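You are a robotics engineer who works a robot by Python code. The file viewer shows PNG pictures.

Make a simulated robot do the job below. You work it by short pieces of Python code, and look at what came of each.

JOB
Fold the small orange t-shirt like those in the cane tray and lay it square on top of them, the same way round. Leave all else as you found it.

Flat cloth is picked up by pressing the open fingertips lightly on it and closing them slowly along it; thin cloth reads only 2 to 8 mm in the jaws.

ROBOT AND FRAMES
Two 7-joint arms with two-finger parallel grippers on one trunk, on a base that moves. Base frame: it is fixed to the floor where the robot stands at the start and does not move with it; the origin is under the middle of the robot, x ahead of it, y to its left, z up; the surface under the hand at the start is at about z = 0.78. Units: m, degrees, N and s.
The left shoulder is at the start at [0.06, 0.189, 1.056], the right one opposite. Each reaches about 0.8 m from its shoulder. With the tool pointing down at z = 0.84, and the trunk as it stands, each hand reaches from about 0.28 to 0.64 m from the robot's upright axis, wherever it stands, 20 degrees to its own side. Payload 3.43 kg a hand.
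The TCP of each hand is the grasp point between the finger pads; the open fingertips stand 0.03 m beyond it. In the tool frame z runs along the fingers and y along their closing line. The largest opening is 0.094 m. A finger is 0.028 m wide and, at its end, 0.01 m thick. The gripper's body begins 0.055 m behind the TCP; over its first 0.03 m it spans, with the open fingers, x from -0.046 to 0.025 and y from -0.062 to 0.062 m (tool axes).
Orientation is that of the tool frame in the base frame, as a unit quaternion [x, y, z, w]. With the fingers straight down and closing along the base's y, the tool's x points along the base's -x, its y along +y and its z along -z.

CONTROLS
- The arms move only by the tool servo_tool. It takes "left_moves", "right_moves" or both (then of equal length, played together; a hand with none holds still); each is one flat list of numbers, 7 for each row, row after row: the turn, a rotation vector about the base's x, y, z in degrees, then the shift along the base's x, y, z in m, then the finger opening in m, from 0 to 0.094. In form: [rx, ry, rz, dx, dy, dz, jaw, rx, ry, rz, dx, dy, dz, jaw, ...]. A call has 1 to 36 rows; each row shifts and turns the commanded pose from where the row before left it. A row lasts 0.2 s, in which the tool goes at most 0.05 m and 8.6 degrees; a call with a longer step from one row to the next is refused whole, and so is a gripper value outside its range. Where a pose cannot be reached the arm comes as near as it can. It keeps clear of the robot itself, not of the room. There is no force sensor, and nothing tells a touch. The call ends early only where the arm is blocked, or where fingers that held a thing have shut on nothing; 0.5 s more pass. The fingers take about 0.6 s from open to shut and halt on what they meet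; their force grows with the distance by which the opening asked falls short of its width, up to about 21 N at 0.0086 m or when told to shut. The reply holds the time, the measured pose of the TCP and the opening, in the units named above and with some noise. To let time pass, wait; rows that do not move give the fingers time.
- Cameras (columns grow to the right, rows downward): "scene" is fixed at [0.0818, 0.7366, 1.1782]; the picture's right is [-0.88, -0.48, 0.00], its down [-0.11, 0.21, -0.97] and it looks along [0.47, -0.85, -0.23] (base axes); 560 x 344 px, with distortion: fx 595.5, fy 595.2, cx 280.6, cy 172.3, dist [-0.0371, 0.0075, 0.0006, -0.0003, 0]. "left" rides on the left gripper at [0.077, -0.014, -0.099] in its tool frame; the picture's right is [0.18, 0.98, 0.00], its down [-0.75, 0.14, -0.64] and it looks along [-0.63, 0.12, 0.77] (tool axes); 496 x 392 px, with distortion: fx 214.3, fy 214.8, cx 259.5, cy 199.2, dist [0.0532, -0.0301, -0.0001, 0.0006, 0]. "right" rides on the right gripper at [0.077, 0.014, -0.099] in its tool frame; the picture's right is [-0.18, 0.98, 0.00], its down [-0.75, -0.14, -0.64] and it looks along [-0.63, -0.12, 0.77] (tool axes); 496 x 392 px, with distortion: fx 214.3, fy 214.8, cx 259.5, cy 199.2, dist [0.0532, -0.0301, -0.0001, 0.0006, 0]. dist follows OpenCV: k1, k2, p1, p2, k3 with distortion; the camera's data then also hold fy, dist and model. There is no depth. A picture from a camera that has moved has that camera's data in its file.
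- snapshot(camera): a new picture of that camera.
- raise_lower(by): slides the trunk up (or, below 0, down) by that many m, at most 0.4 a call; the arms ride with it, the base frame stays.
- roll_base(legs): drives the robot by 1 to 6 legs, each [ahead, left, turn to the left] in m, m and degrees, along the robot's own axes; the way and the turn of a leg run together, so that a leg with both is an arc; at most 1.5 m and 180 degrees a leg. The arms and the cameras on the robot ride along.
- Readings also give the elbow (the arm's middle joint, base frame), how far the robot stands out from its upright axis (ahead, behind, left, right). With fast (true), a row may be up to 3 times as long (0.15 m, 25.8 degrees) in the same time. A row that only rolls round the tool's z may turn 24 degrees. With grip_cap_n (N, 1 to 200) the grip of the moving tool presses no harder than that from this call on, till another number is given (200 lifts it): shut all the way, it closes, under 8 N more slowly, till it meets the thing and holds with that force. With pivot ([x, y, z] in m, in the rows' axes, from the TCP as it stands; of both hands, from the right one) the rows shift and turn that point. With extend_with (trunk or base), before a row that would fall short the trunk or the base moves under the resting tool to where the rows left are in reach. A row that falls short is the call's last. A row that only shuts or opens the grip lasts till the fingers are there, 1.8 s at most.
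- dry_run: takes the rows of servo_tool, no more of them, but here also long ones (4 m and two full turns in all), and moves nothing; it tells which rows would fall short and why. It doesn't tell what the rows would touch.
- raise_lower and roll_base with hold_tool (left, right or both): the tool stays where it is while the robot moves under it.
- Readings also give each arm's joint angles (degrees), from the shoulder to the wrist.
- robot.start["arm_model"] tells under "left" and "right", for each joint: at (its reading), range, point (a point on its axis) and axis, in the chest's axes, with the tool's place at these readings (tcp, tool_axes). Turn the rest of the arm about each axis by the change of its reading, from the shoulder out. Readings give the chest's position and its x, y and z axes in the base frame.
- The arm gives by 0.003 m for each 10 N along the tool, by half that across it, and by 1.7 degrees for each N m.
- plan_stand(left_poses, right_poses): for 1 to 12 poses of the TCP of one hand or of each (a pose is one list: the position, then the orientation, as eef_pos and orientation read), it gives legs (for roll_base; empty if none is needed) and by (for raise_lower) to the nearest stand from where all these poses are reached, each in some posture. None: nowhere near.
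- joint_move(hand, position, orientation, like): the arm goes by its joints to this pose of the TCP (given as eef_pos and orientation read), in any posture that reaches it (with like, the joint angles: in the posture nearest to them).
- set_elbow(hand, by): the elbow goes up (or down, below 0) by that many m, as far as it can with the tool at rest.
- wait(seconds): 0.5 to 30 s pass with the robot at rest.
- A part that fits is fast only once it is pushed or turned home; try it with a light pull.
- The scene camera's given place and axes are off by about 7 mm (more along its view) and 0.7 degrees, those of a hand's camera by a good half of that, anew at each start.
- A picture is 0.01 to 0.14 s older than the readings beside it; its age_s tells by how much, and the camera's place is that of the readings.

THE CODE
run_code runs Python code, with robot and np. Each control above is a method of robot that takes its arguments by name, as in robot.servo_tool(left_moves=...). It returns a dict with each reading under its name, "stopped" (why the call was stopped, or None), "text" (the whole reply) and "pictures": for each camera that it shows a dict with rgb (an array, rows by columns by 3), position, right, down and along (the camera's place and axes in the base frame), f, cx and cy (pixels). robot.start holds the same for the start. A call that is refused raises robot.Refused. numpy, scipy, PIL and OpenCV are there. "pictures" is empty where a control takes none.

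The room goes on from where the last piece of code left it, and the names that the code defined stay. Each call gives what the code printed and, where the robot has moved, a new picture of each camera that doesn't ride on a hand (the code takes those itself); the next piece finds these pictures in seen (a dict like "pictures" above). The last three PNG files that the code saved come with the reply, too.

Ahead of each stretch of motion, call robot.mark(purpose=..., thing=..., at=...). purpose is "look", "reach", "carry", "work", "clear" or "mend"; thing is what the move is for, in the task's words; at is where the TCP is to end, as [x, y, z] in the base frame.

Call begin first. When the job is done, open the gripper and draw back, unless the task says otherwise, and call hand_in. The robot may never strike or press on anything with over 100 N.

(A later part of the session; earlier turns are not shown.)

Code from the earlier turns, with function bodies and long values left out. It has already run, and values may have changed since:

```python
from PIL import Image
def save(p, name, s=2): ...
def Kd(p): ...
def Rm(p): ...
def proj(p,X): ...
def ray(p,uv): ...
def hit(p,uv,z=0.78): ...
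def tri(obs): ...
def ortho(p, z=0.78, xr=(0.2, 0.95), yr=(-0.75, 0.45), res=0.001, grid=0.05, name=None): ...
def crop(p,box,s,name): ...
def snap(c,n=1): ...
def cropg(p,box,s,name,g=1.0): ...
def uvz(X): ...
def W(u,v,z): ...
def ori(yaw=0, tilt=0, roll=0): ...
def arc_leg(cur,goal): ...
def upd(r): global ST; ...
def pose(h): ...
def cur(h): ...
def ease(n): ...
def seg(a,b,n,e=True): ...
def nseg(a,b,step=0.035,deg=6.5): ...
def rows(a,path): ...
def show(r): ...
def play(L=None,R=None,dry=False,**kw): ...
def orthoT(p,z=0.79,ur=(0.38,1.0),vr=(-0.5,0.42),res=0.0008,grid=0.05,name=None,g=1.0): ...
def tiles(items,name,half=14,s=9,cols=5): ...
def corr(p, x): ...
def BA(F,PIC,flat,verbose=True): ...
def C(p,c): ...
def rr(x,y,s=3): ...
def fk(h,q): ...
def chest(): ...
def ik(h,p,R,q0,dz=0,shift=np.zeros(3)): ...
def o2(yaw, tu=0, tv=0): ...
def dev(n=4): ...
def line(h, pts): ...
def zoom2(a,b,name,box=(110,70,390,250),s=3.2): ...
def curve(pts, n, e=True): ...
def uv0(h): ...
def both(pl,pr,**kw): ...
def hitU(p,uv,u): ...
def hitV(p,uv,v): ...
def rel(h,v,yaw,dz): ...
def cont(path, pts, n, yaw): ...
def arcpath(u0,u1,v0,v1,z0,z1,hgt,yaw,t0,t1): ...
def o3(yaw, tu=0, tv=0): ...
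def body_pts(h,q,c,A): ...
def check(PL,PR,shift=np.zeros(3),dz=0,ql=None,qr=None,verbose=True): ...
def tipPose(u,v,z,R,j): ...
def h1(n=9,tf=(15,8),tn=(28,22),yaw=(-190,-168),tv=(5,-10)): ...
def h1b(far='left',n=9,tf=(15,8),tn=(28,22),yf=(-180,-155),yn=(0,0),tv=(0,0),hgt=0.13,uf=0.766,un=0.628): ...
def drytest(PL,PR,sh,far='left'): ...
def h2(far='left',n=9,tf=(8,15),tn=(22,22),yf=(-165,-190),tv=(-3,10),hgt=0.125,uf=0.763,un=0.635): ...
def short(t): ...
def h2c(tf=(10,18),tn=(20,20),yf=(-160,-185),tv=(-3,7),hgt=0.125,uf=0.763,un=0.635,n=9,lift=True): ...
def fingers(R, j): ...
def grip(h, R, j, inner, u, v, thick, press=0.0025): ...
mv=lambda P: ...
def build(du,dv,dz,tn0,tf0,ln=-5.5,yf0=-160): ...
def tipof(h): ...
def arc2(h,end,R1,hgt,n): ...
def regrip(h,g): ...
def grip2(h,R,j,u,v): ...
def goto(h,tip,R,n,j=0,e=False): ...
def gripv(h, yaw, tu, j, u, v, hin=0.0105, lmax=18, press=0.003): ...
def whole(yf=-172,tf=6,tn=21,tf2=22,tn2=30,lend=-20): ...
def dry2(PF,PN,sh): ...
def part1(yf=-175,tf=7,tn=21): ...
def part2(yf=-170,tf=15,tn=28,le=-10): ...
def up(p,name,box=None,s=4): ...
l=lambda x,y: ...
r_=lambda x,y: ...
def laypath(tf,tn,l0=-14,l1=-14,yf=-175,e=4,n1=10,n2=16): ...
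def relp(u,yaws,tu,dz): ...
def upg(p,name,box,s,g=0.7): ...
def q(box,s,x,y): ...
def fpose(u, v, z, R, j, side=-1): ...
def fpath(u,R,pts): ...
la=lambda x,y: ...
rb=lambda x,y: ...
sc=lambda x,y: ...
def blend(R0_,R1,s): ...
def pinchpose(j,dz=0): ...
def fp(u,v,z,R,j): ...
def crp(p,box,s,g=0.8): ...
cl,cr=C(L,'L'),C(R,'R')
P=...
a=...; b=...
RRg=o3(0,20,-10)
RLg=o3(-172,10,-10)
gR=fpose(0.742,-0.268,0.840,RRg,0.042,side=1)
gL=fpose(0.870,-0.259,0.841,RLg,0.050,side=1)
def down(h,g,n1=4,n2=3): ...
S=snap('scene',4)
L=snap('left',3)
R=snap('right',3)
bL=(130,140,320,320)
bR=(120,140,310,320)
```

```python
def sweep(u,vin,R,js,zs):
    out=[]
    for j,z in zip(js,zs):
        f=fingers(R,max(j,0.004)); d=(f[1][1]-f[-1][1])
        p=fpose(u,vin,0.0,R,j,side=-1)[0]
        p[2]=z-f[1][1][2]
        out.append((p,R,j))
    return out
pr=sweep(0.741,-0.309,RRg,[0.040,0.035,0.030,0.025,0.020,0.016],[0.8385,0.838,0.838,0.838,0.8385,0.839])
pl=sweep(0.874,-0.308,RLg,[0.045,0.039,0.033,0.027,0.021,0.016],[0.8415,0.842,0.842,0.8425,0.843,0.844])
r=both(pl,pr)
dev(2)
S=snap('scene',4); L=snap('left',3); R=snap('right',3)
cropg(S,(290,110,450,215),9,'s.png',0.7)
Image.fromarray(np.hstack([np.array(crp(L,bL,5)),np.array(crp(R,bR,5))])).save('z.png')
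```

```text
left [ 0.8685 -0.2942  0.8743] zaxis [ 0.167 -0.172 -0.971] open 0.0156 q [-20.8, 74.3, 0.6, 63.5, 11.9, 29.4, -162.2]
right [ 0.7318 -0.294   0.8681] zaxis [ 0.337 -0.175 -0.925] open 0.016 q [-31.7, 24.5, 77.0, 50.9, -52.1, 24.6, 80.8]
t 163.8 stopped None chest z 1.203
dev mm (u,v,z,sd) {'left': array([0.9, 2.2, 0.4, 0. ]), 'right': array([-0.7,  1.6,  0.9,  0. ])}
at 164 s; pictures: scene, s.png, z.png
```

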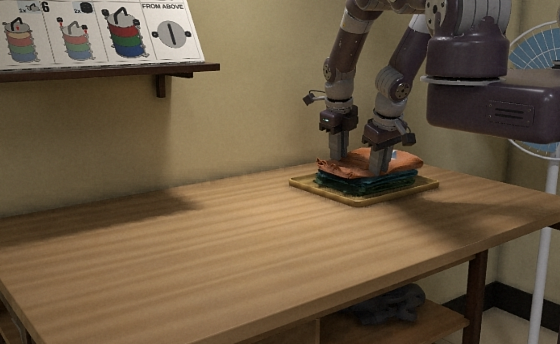

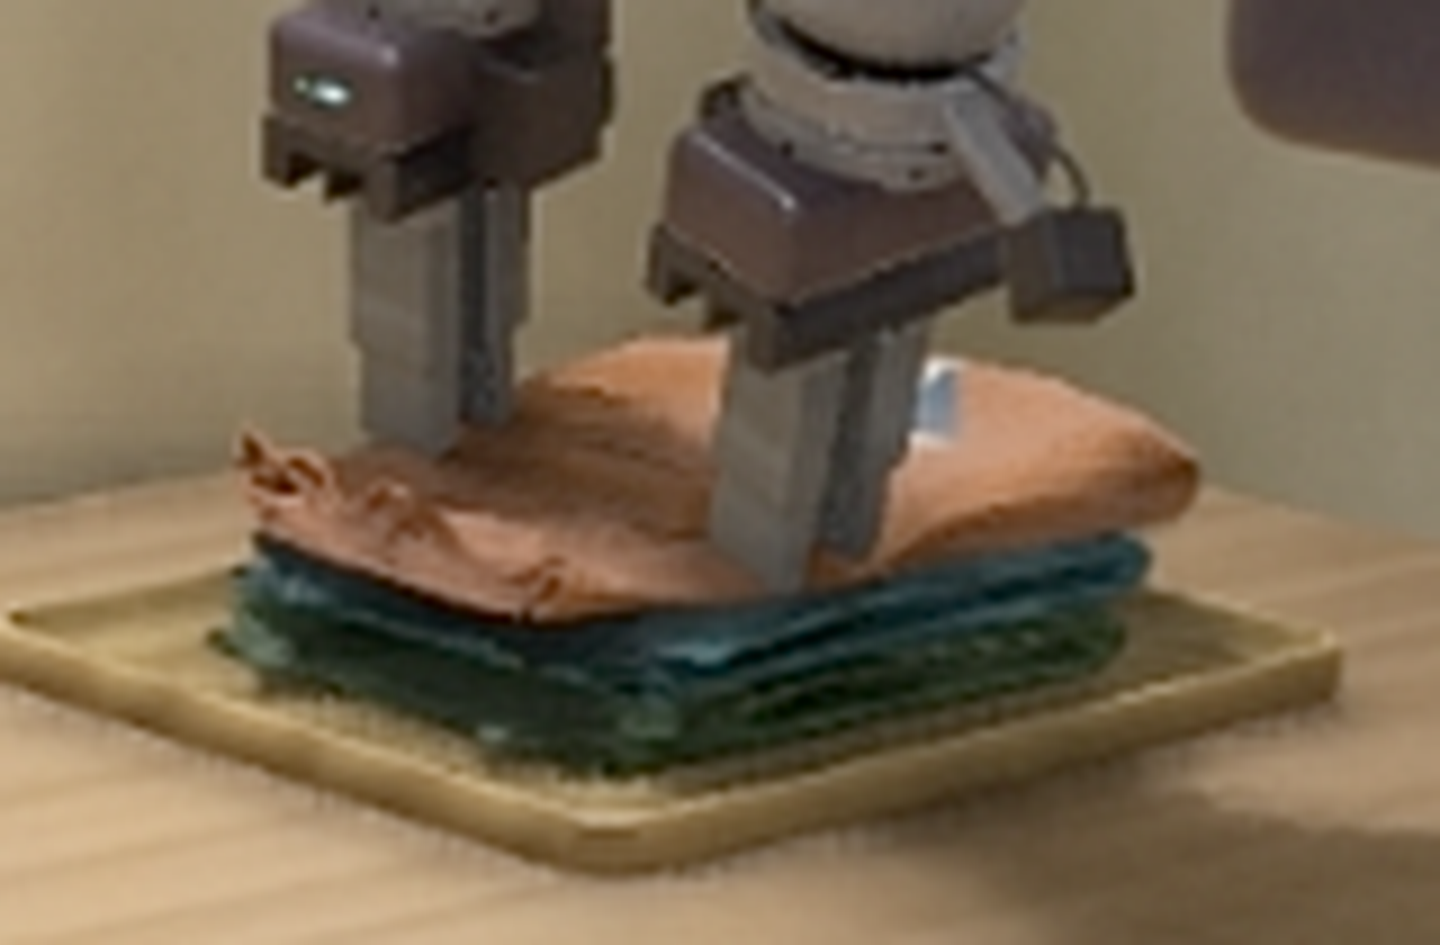

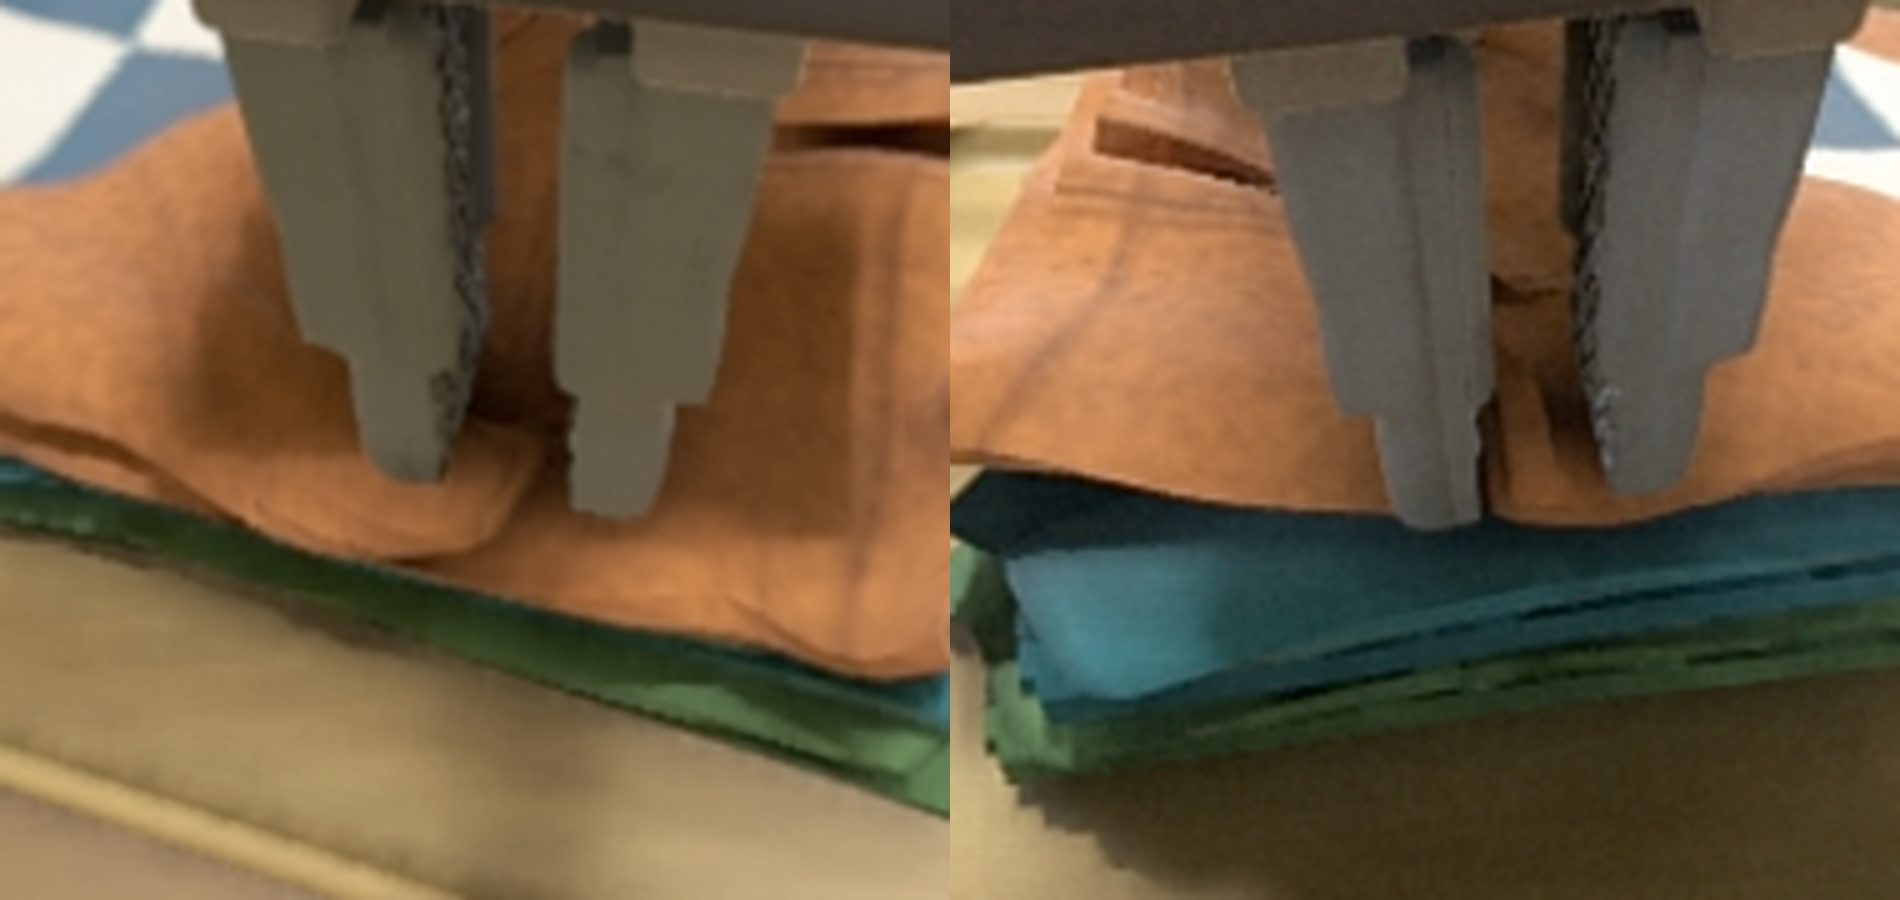

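```python
L=snap('left',8); R=snap('right',8); S=snap('scene',8)
b1=(170,170,290,290); b2=(175,160,295,280)
Image.fromarray(np.hstack([np.array(crp(L,b1,8,0.6)),np.array(crp(R,b2,8,0.6))])).save('z.png')
cropg(S,(310,135,400,190),16,'s.png',0.6)
```

```text
at 164 s; pictures: z.png, s.png
```

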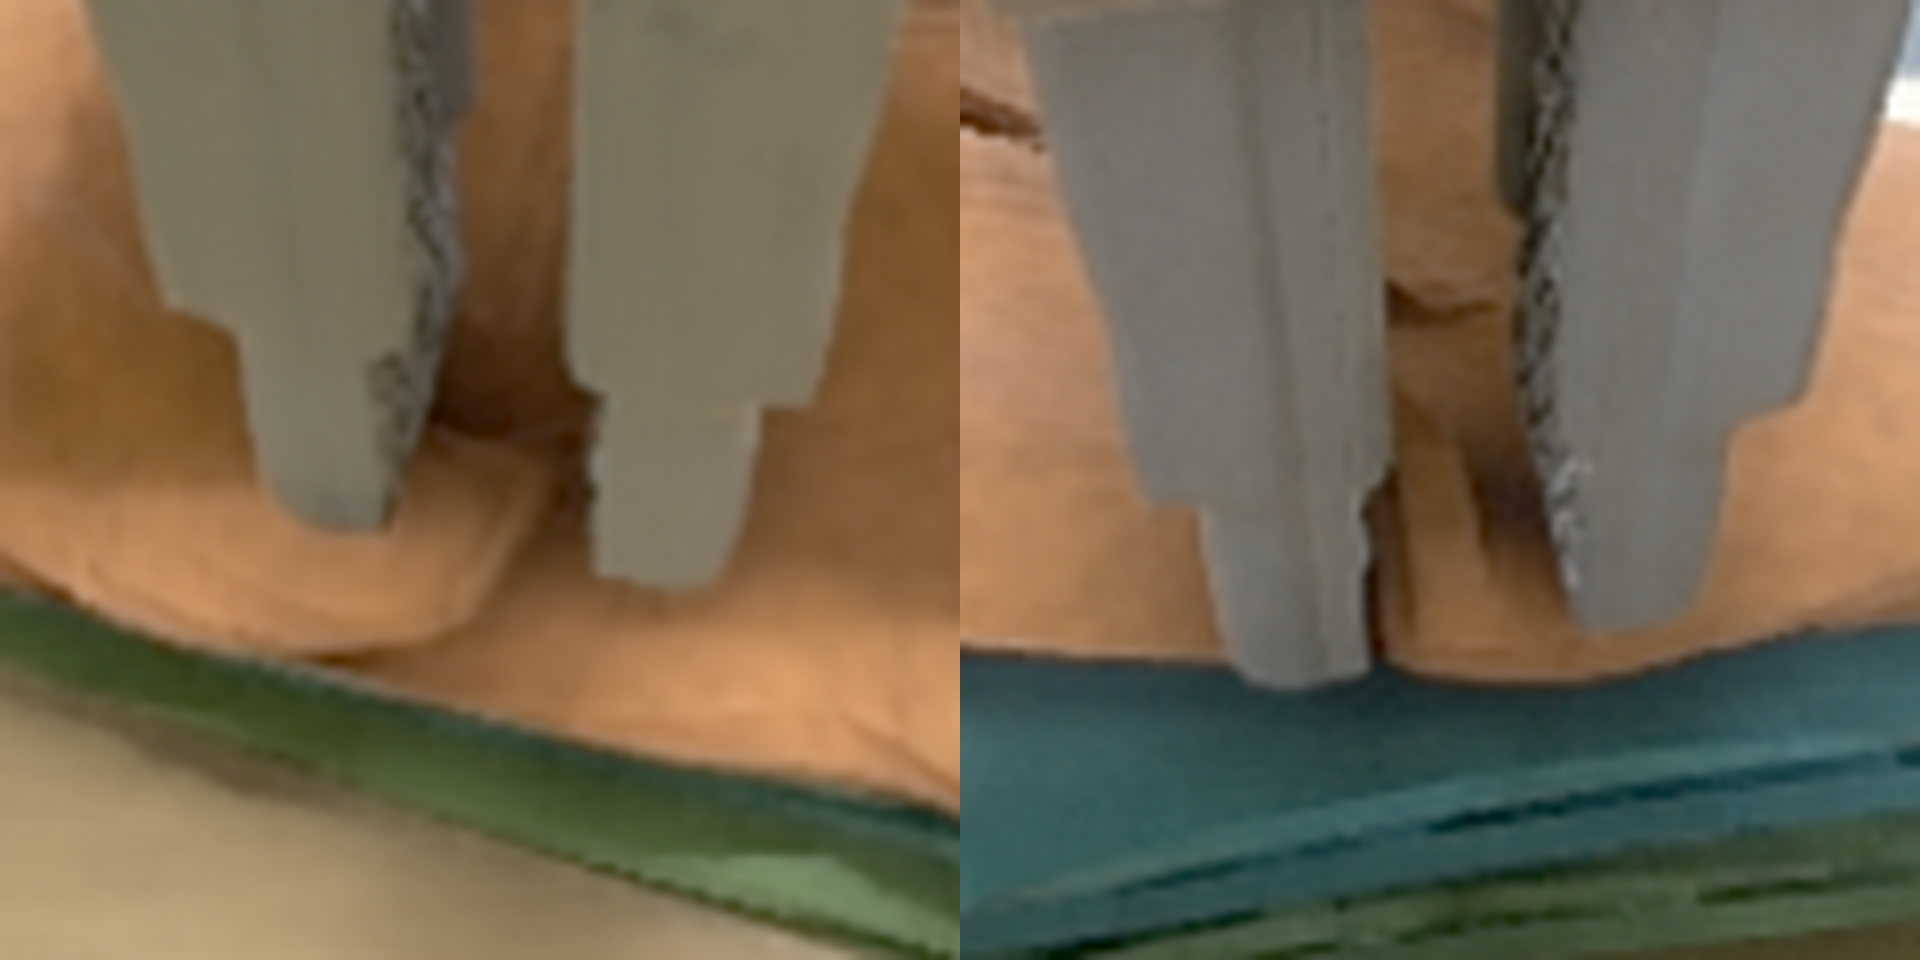

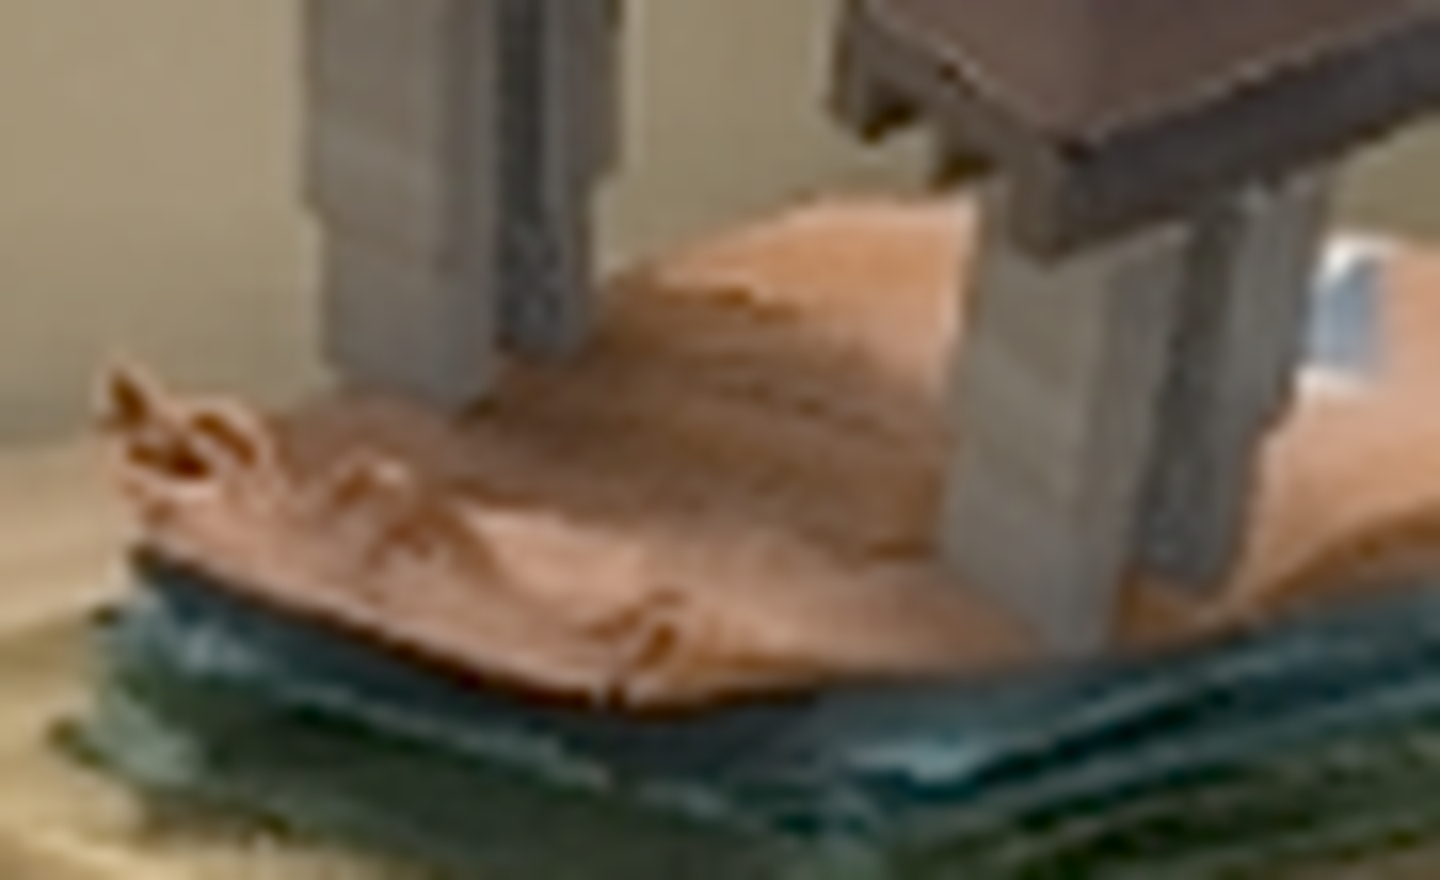

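```python
RRg2=o3(0,20,3); RLg2=o3(-173,10,3)
def two_tips(u,vout,zout,R,j): return fpose(u,vout,zout,R,j,side=1)
pr=[two_tips(0.742,-0.291,0.847,RRg,0.020),two_tips(0.742,-0.284,0.856,o3(0,20,-6),0.034),two_tips(0.742,-0.276,0.861,o3(0,20,-1),0.047),two_tips(0.742,-0.272,0.862,RRg2,0.054)]
pl=[two_tips(0.872,-0.290,0.852,RLg,0.020),two_tips(0.872,-0.282,0.862,o3(-172,10,-6),0.034),two_tips(0.872,-0.274,0.868,o3(-173,10,-1),0.049),two_tips(0.872,-0.269,0.870,RLg2,0.058)]
r=both(pl,pr)
S=snap('scene',4); L=snap('left',4); R=snap('right',4)
cropg(S,(290,110,450,215),9,'s.png',0.7)
Image.fromarray(np.hstack([np.array(crp(L,bL,5,0.7)),np.array(crp(R,bR,5,0.7))])).save('z.png')
a=orthoT(C(L,'L'),0.846,(0.68,0.93),(-0.49,-0.17),0.0004,0.02,g=0.7)
b=orthoT(C(R,'R'),0.843,(0.68,0.93),(-0.49,-0.17),0.0004,0.02,g=0.7)
Image.fromarray(np.hstack([a,b])).save('o.png')
```

```text
left [ 0.8706 -0.2993  0.898 ] zaxis [ 0.172  0.05  -0.984] open 0.0581 q [-25.7, 75.9, -2.6, 58.2, -10.6, 41.1, -139.6]
right [ 0.7327 -0.2998  0.8889] zaxis [ 0.343  0.053 -0.938] open 0.054 q [-24.3, 16.3, 76.4, 62.7, -48.5, 7.4, 71.0]
t 165.3 stopped None chest z 1.203
at 165 s; pictures: scene, s.png, z.png, o.png
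```

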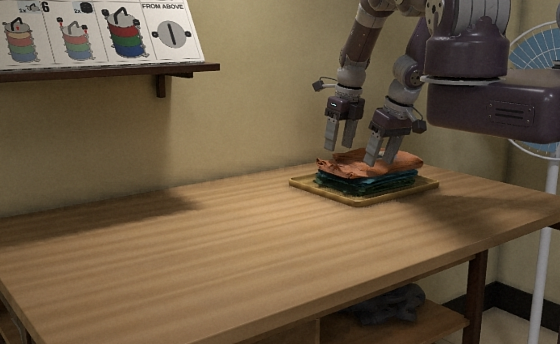

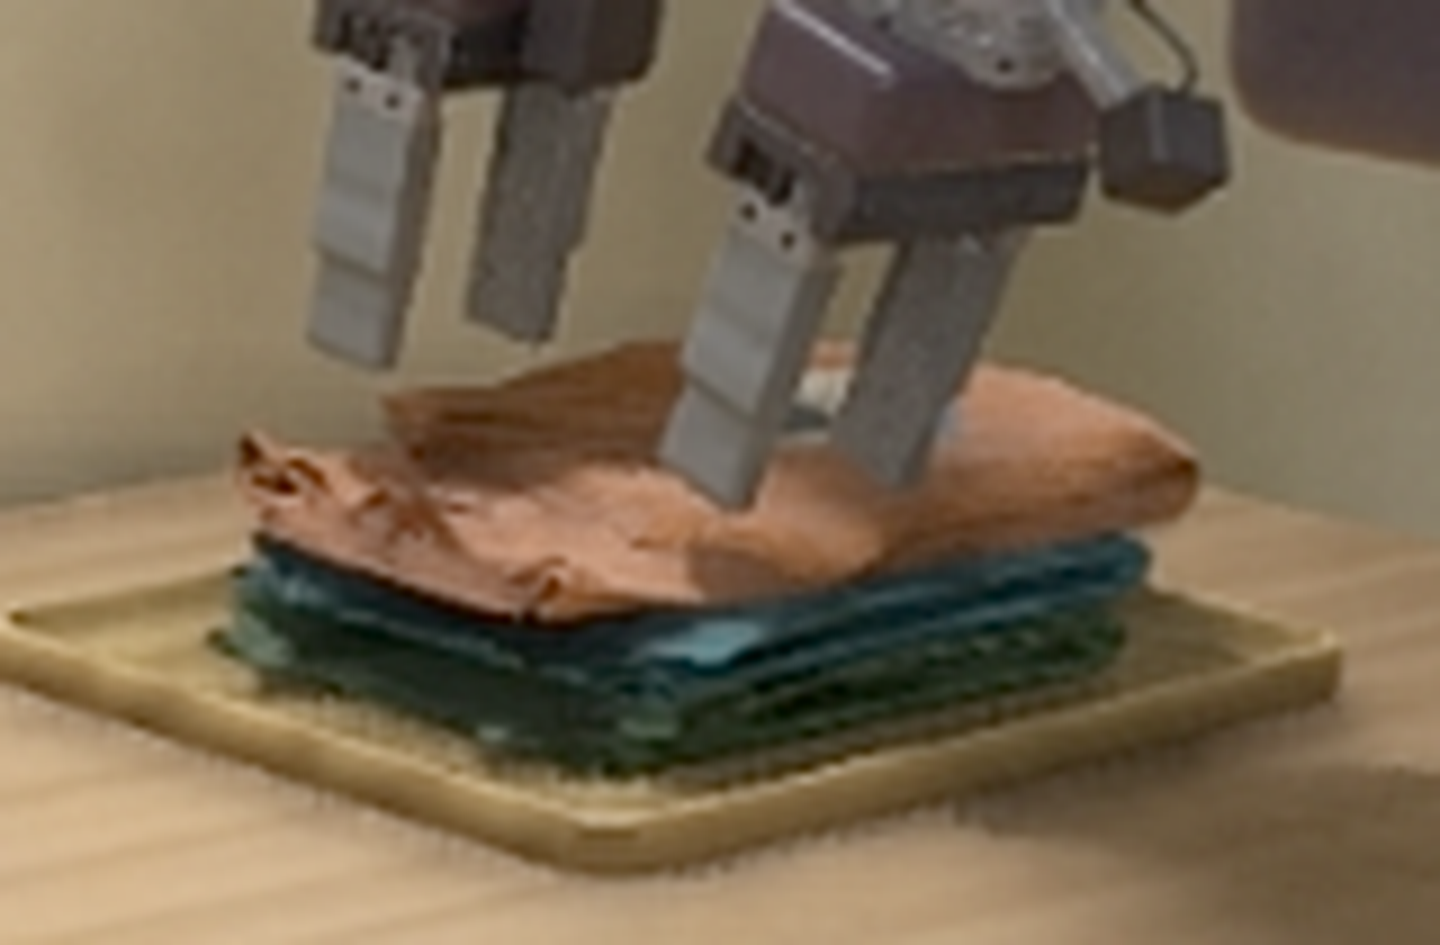

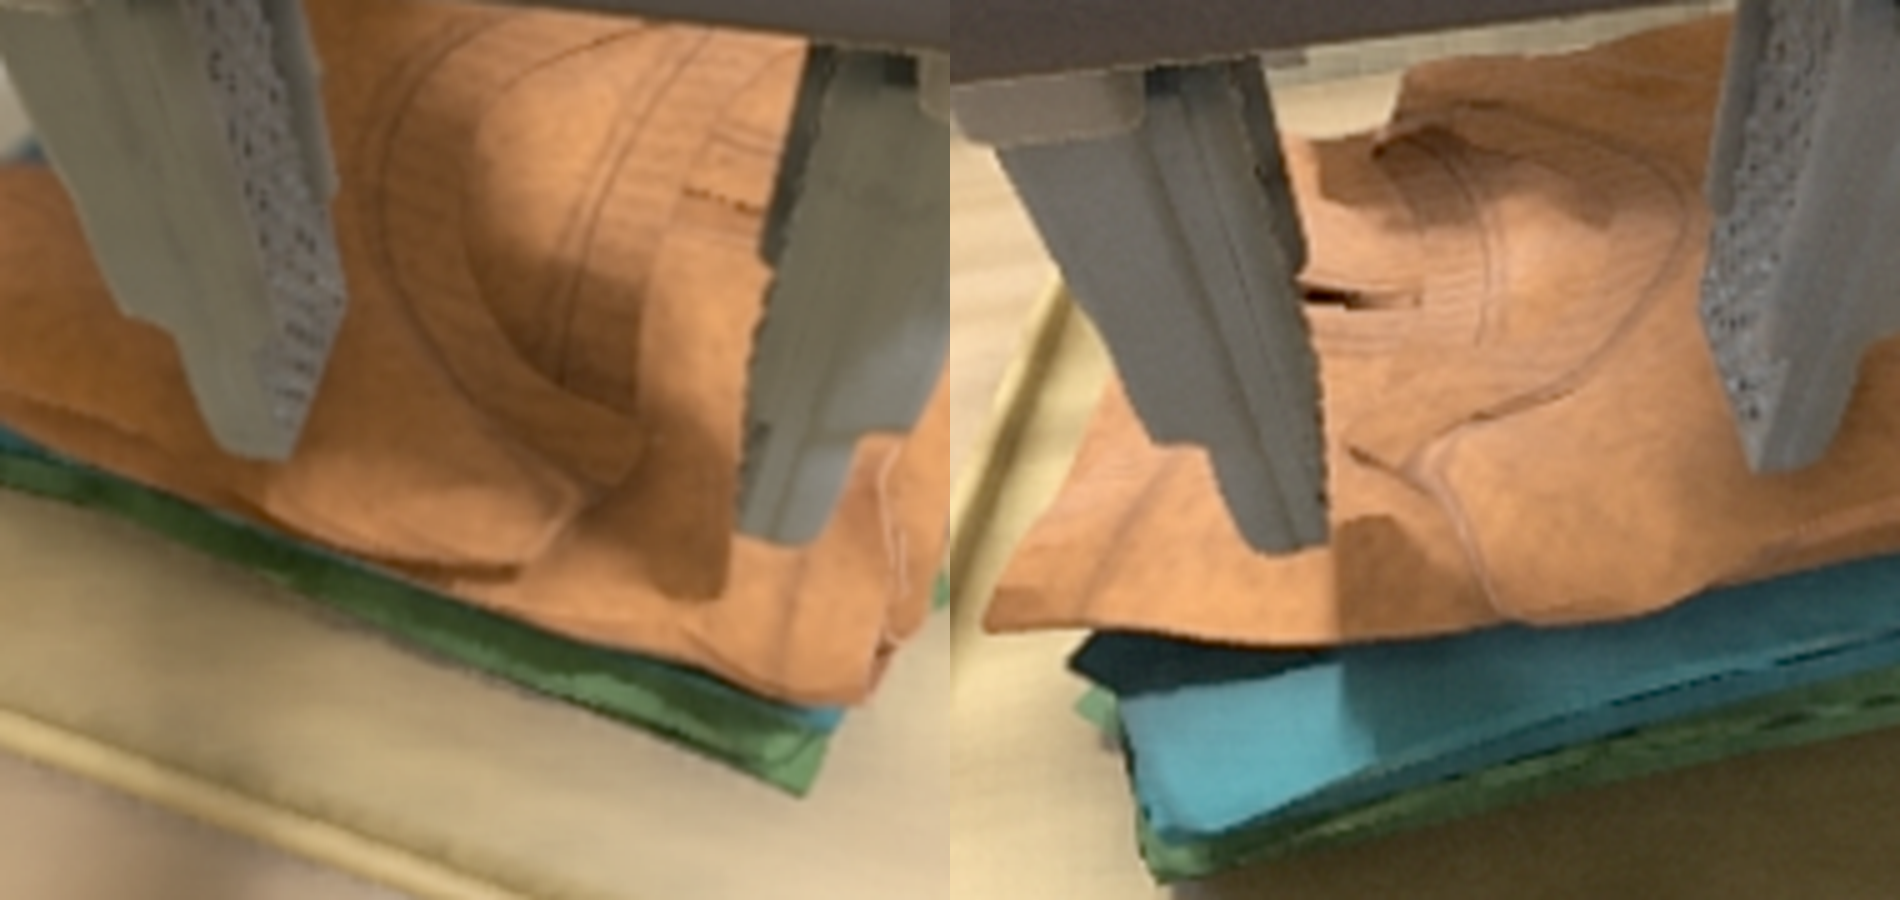

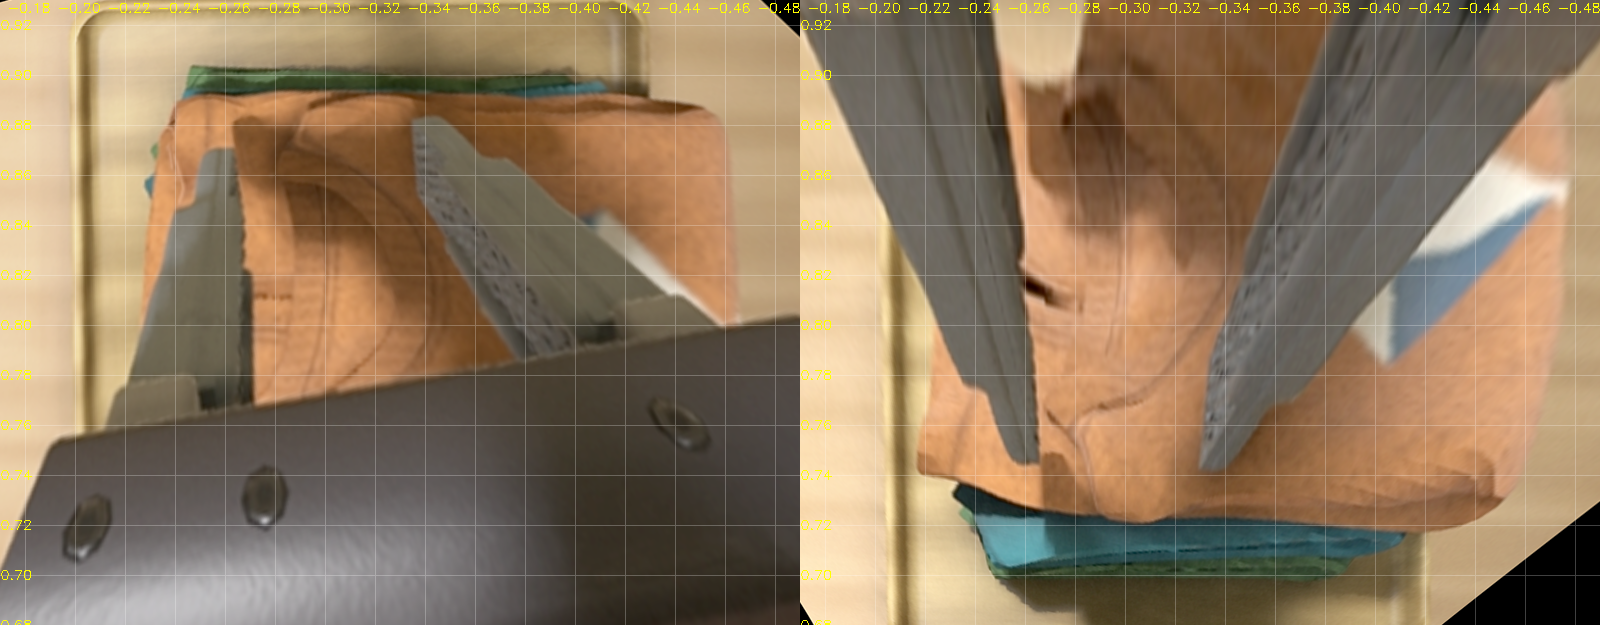

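```python
gR=fpose(0.743,-0.322,0.8365,RRg2,0.052,side=-1); gL=fpose(0.876,-0.324,0.8375,RLg2,0.056,side=-1)
for g in (gR,gL):
    f=fingers(g[1],g[2]); print([ (s,uvz(g[0]+f[s][1]).tolist(), round(g[0][2]+f[s][0],4)) for s in (1,-1)])
r=both(seg(cur('left'),gL,4),seg(cur('right'),gR,4))
dev(2)
def look3(bl=bL,br=bR,s=5,g=0.7):
    global S,L,R
    S=snap('scene',4); L=snap('left',4); R=snap('right',4)
    cropg(S,(290,110,450,215),9,'s.png',0.7)
    Image.fromarray(np.hstack([np.array(crp(L,bl,s,g)),np.array(crp(R,br,s,g))])).save('z.png')
look3()
```

```text
[(1, [[0.742, -0.27, 0.839]], np.float64(0.8346)), (-1, [[0.743, -0.322, 0.836]], np.float64(0.8317))]
[(1, [[0.869, -0.268, 0.839]], np.float64(0.8369)), (-1, [[0.876, -0.324, 0.838]], np.float64(0.8349))]
left [ 0.868  -0.2973  0.8677] zaxis [ 0.17   0.05  -0.984] open 0.0553 q [-25.6, 79.7, -1.9, 55.7, -10.8, 39.3, -139.3]
right [ 0.7333 -0.2969  0.8672] zaxis [ 0.341  0.046 -0.939] open 0.0511 q [-24.9, 19.9, 79.6, 55.9, -49.5, 7.9, 72.6]
t 166.7 stopped None chest z 1.2032
dev mm (u,v,z,sd) {'left': array([1.1, 2.8, 0.6, 0. ]), 'right': array([-0.1,  0.8,  2.3,  0. ])}
at 167 s; pictures: scene, s.png, z.png
```

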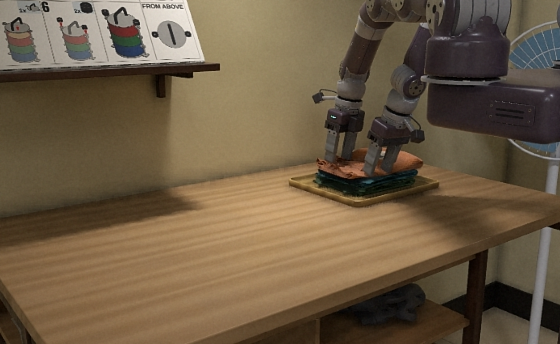

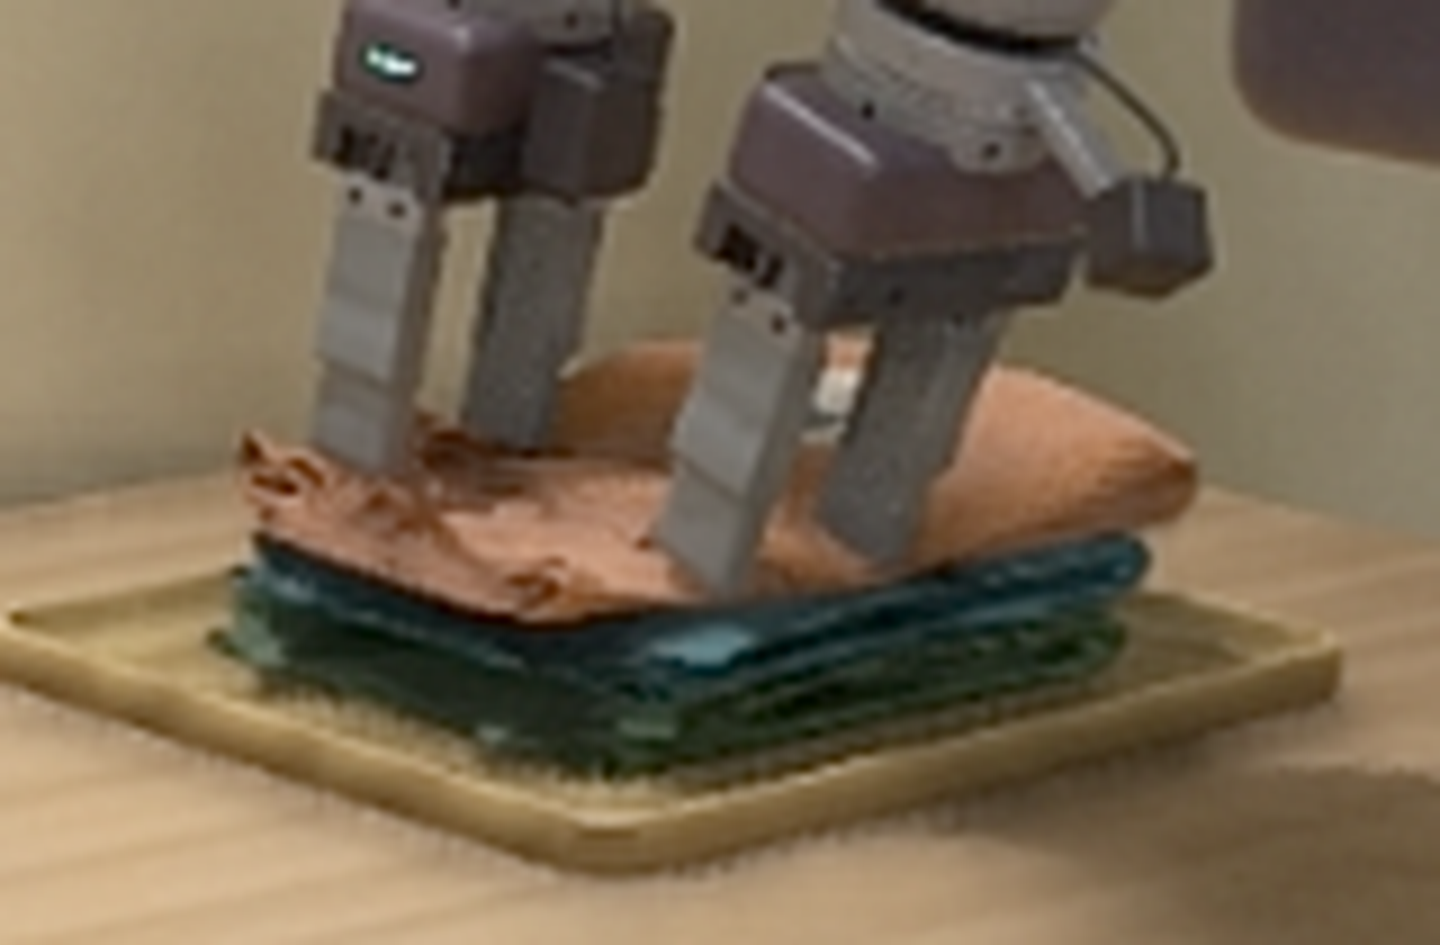

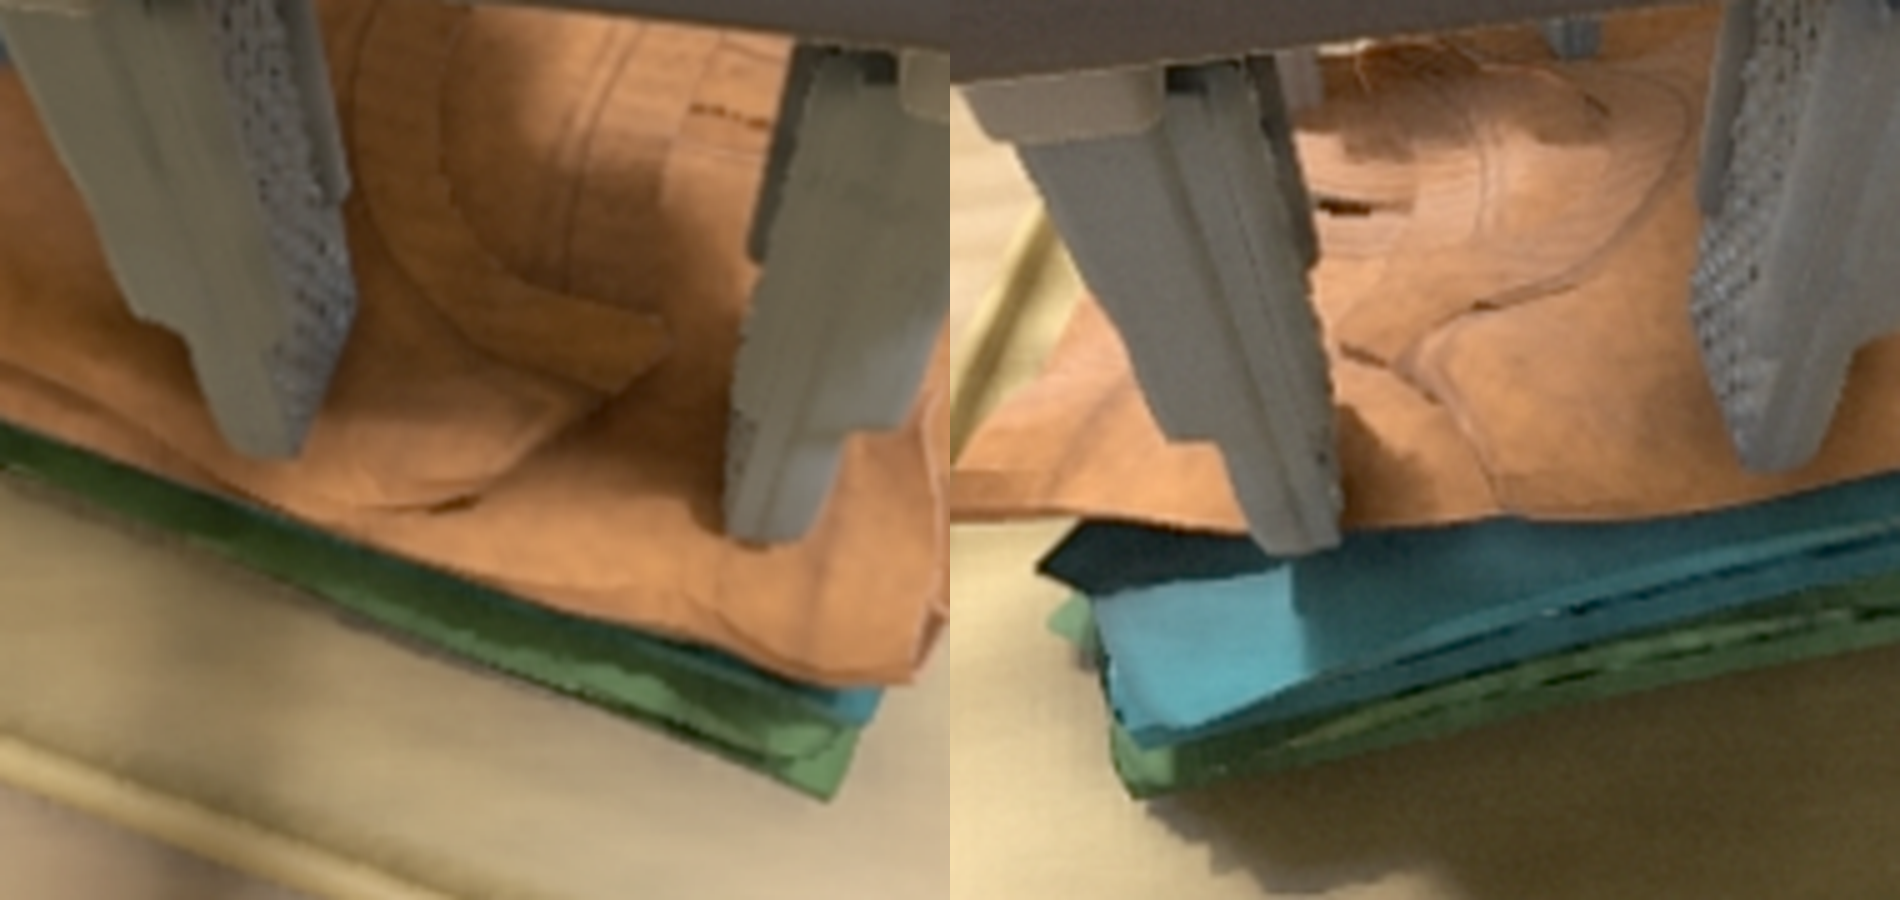

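```python
RRg3=o3(0,20,1)
pr=[fpose(0.743,-0.322,0.837,RRg3,j,side=-1) for j in (0.049,0.044,0.039,0.034,0.029,0.024)]
pl=[fpose(0.876,-0.324,0.835,RLg2,j,side=-1) for j in (0.053,0.048,0.042,0.036,0.030,0.024)]
r=both(pl,pr)
dev(2); look3()
```

```text
left [ 0.8691 -0.3125  0.8654] zaxis [ 0.17   0.052 -0.984] open 0.0236 q [-27.0, 82.7, -3.2, 51.4, -10.6, 42.2, -138.3]
right [ 0.7331 -0.3098  0.8663] zaxis [ 0.346  0.012 -0.938] open 0.0224 q [-24.0, 18.3, 82.6, 54.0, -51.1, 9.7, 73.3]
t 168.5 stopped None chest z 1.2031
dev mm (u,v,z,sd) {'left': array([0.3, 3.3, 1. , 0. ]), 'right': array([-1.1,  1.1,  1.5,  0. ])}
at 170 s; pictures: scene, s.png, z.png
```

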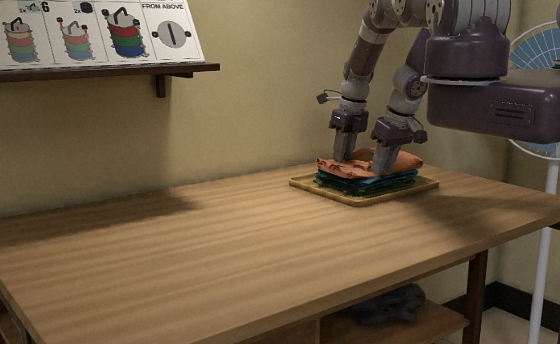

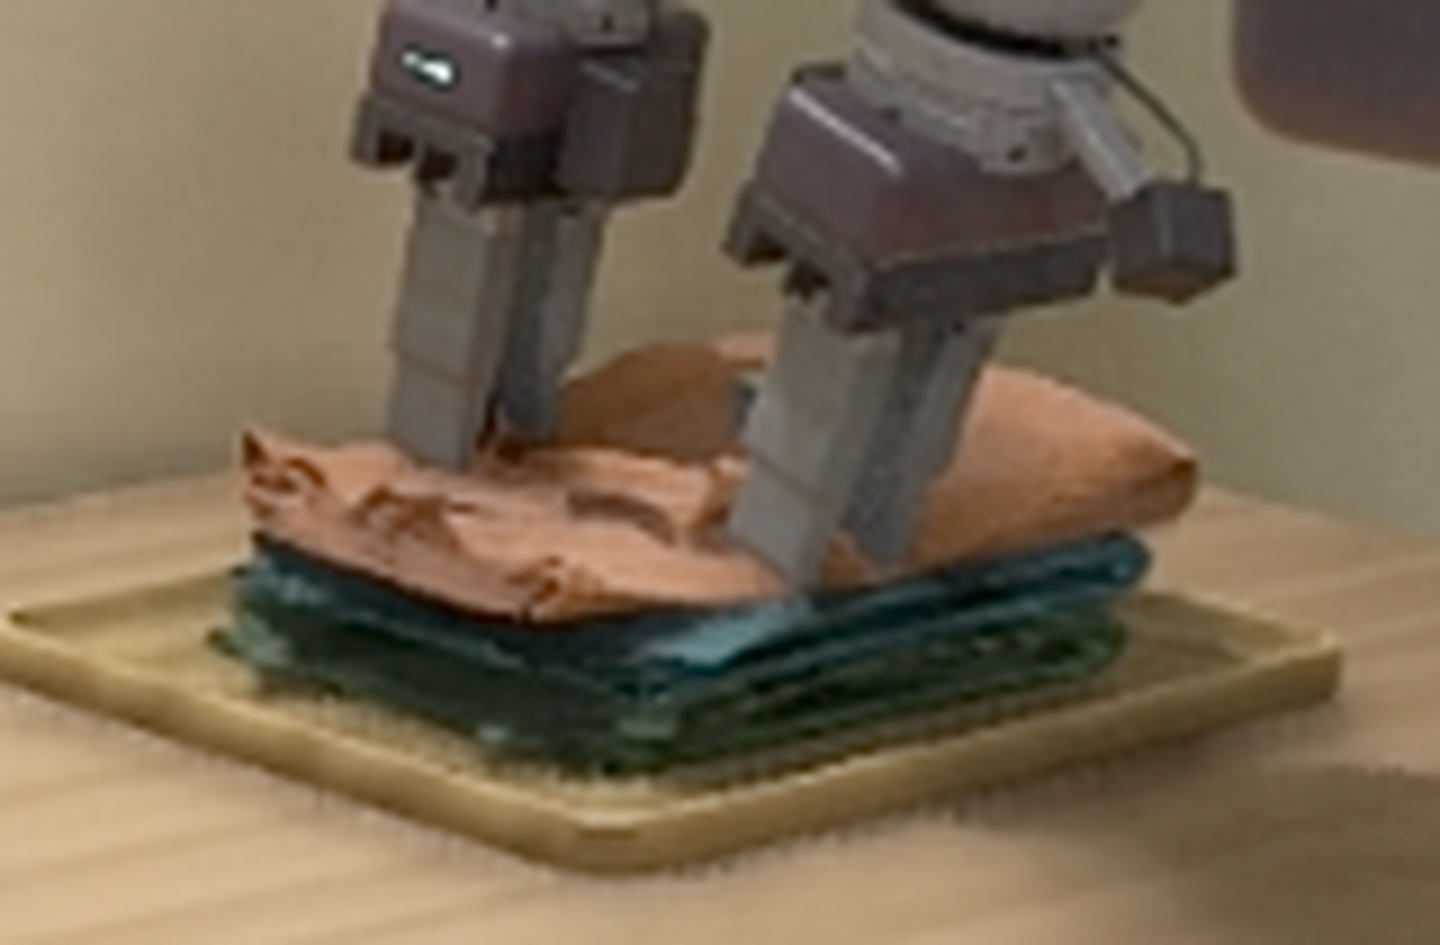

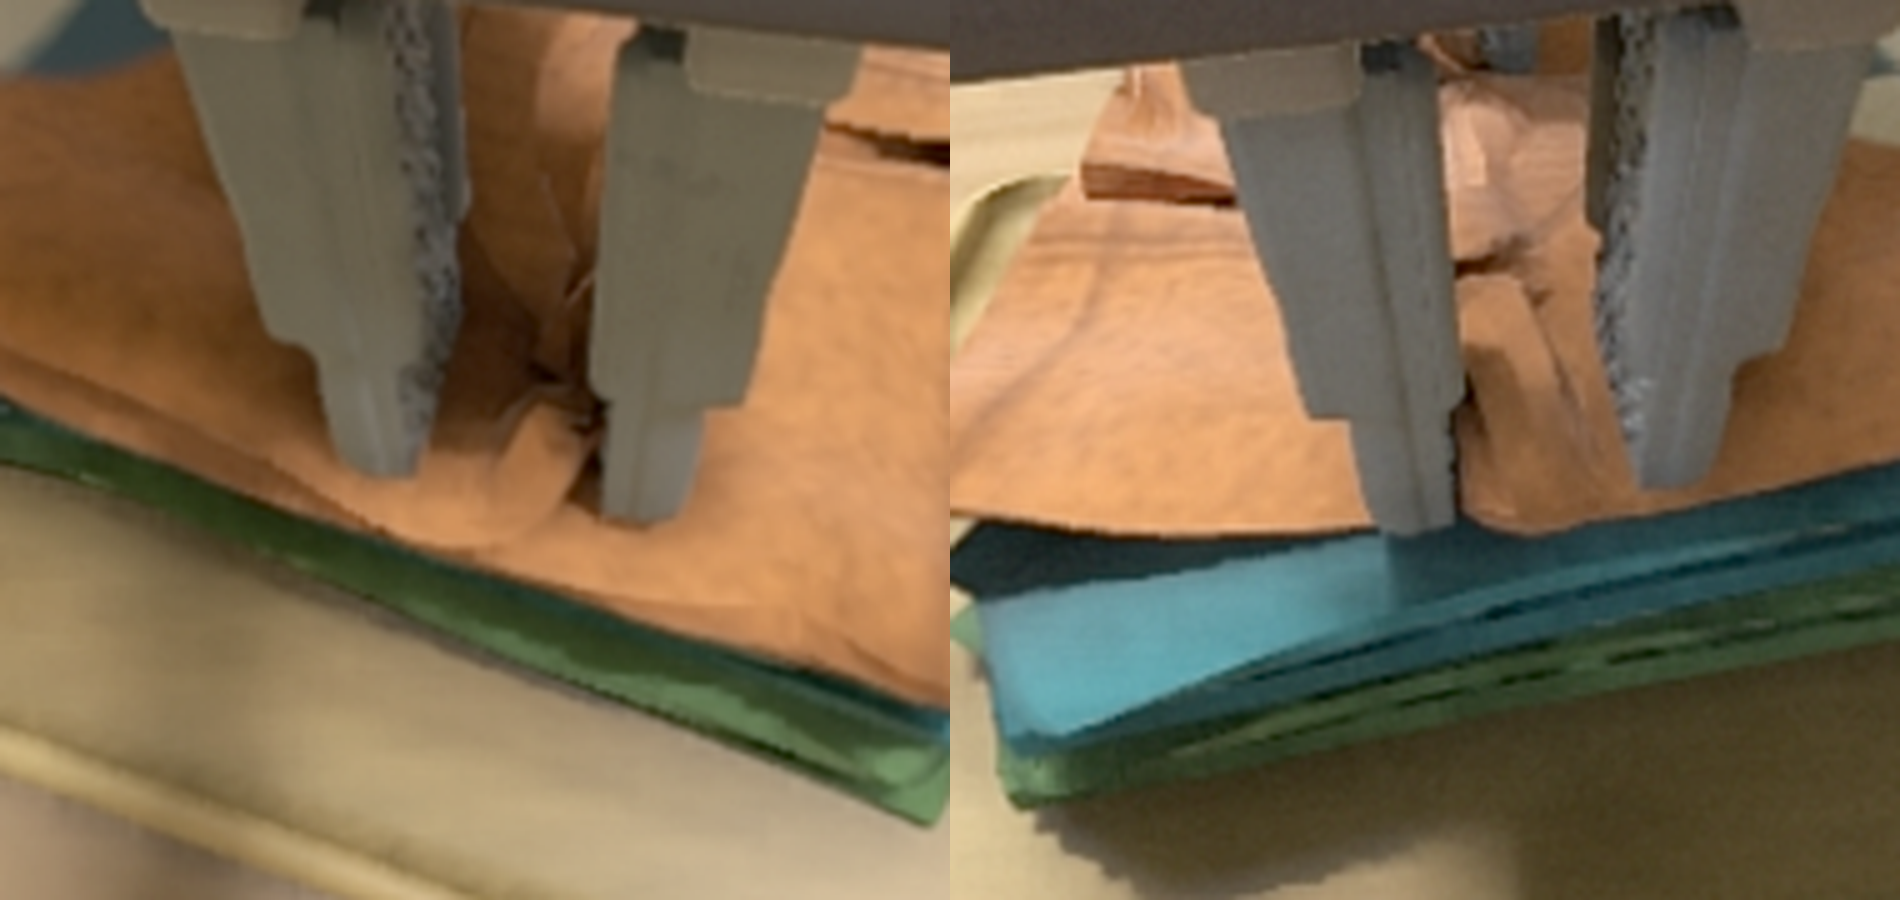

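```python
L=snap('left',8); R=snap('right',8); S=snap('scene',8)
b1=(180,150,290,270); b2=(180,140,290,260)
Image.fromarray(np.hstack([np.array(crp(L,b1,8,0.6)),np.array(crp(R,b2,8,0.7))])).save('z.png')
cropg(S,(310,135,400,190),16,'s.png',0.7)
```

```text
at 170 s; pictures: z.png, s.png
```

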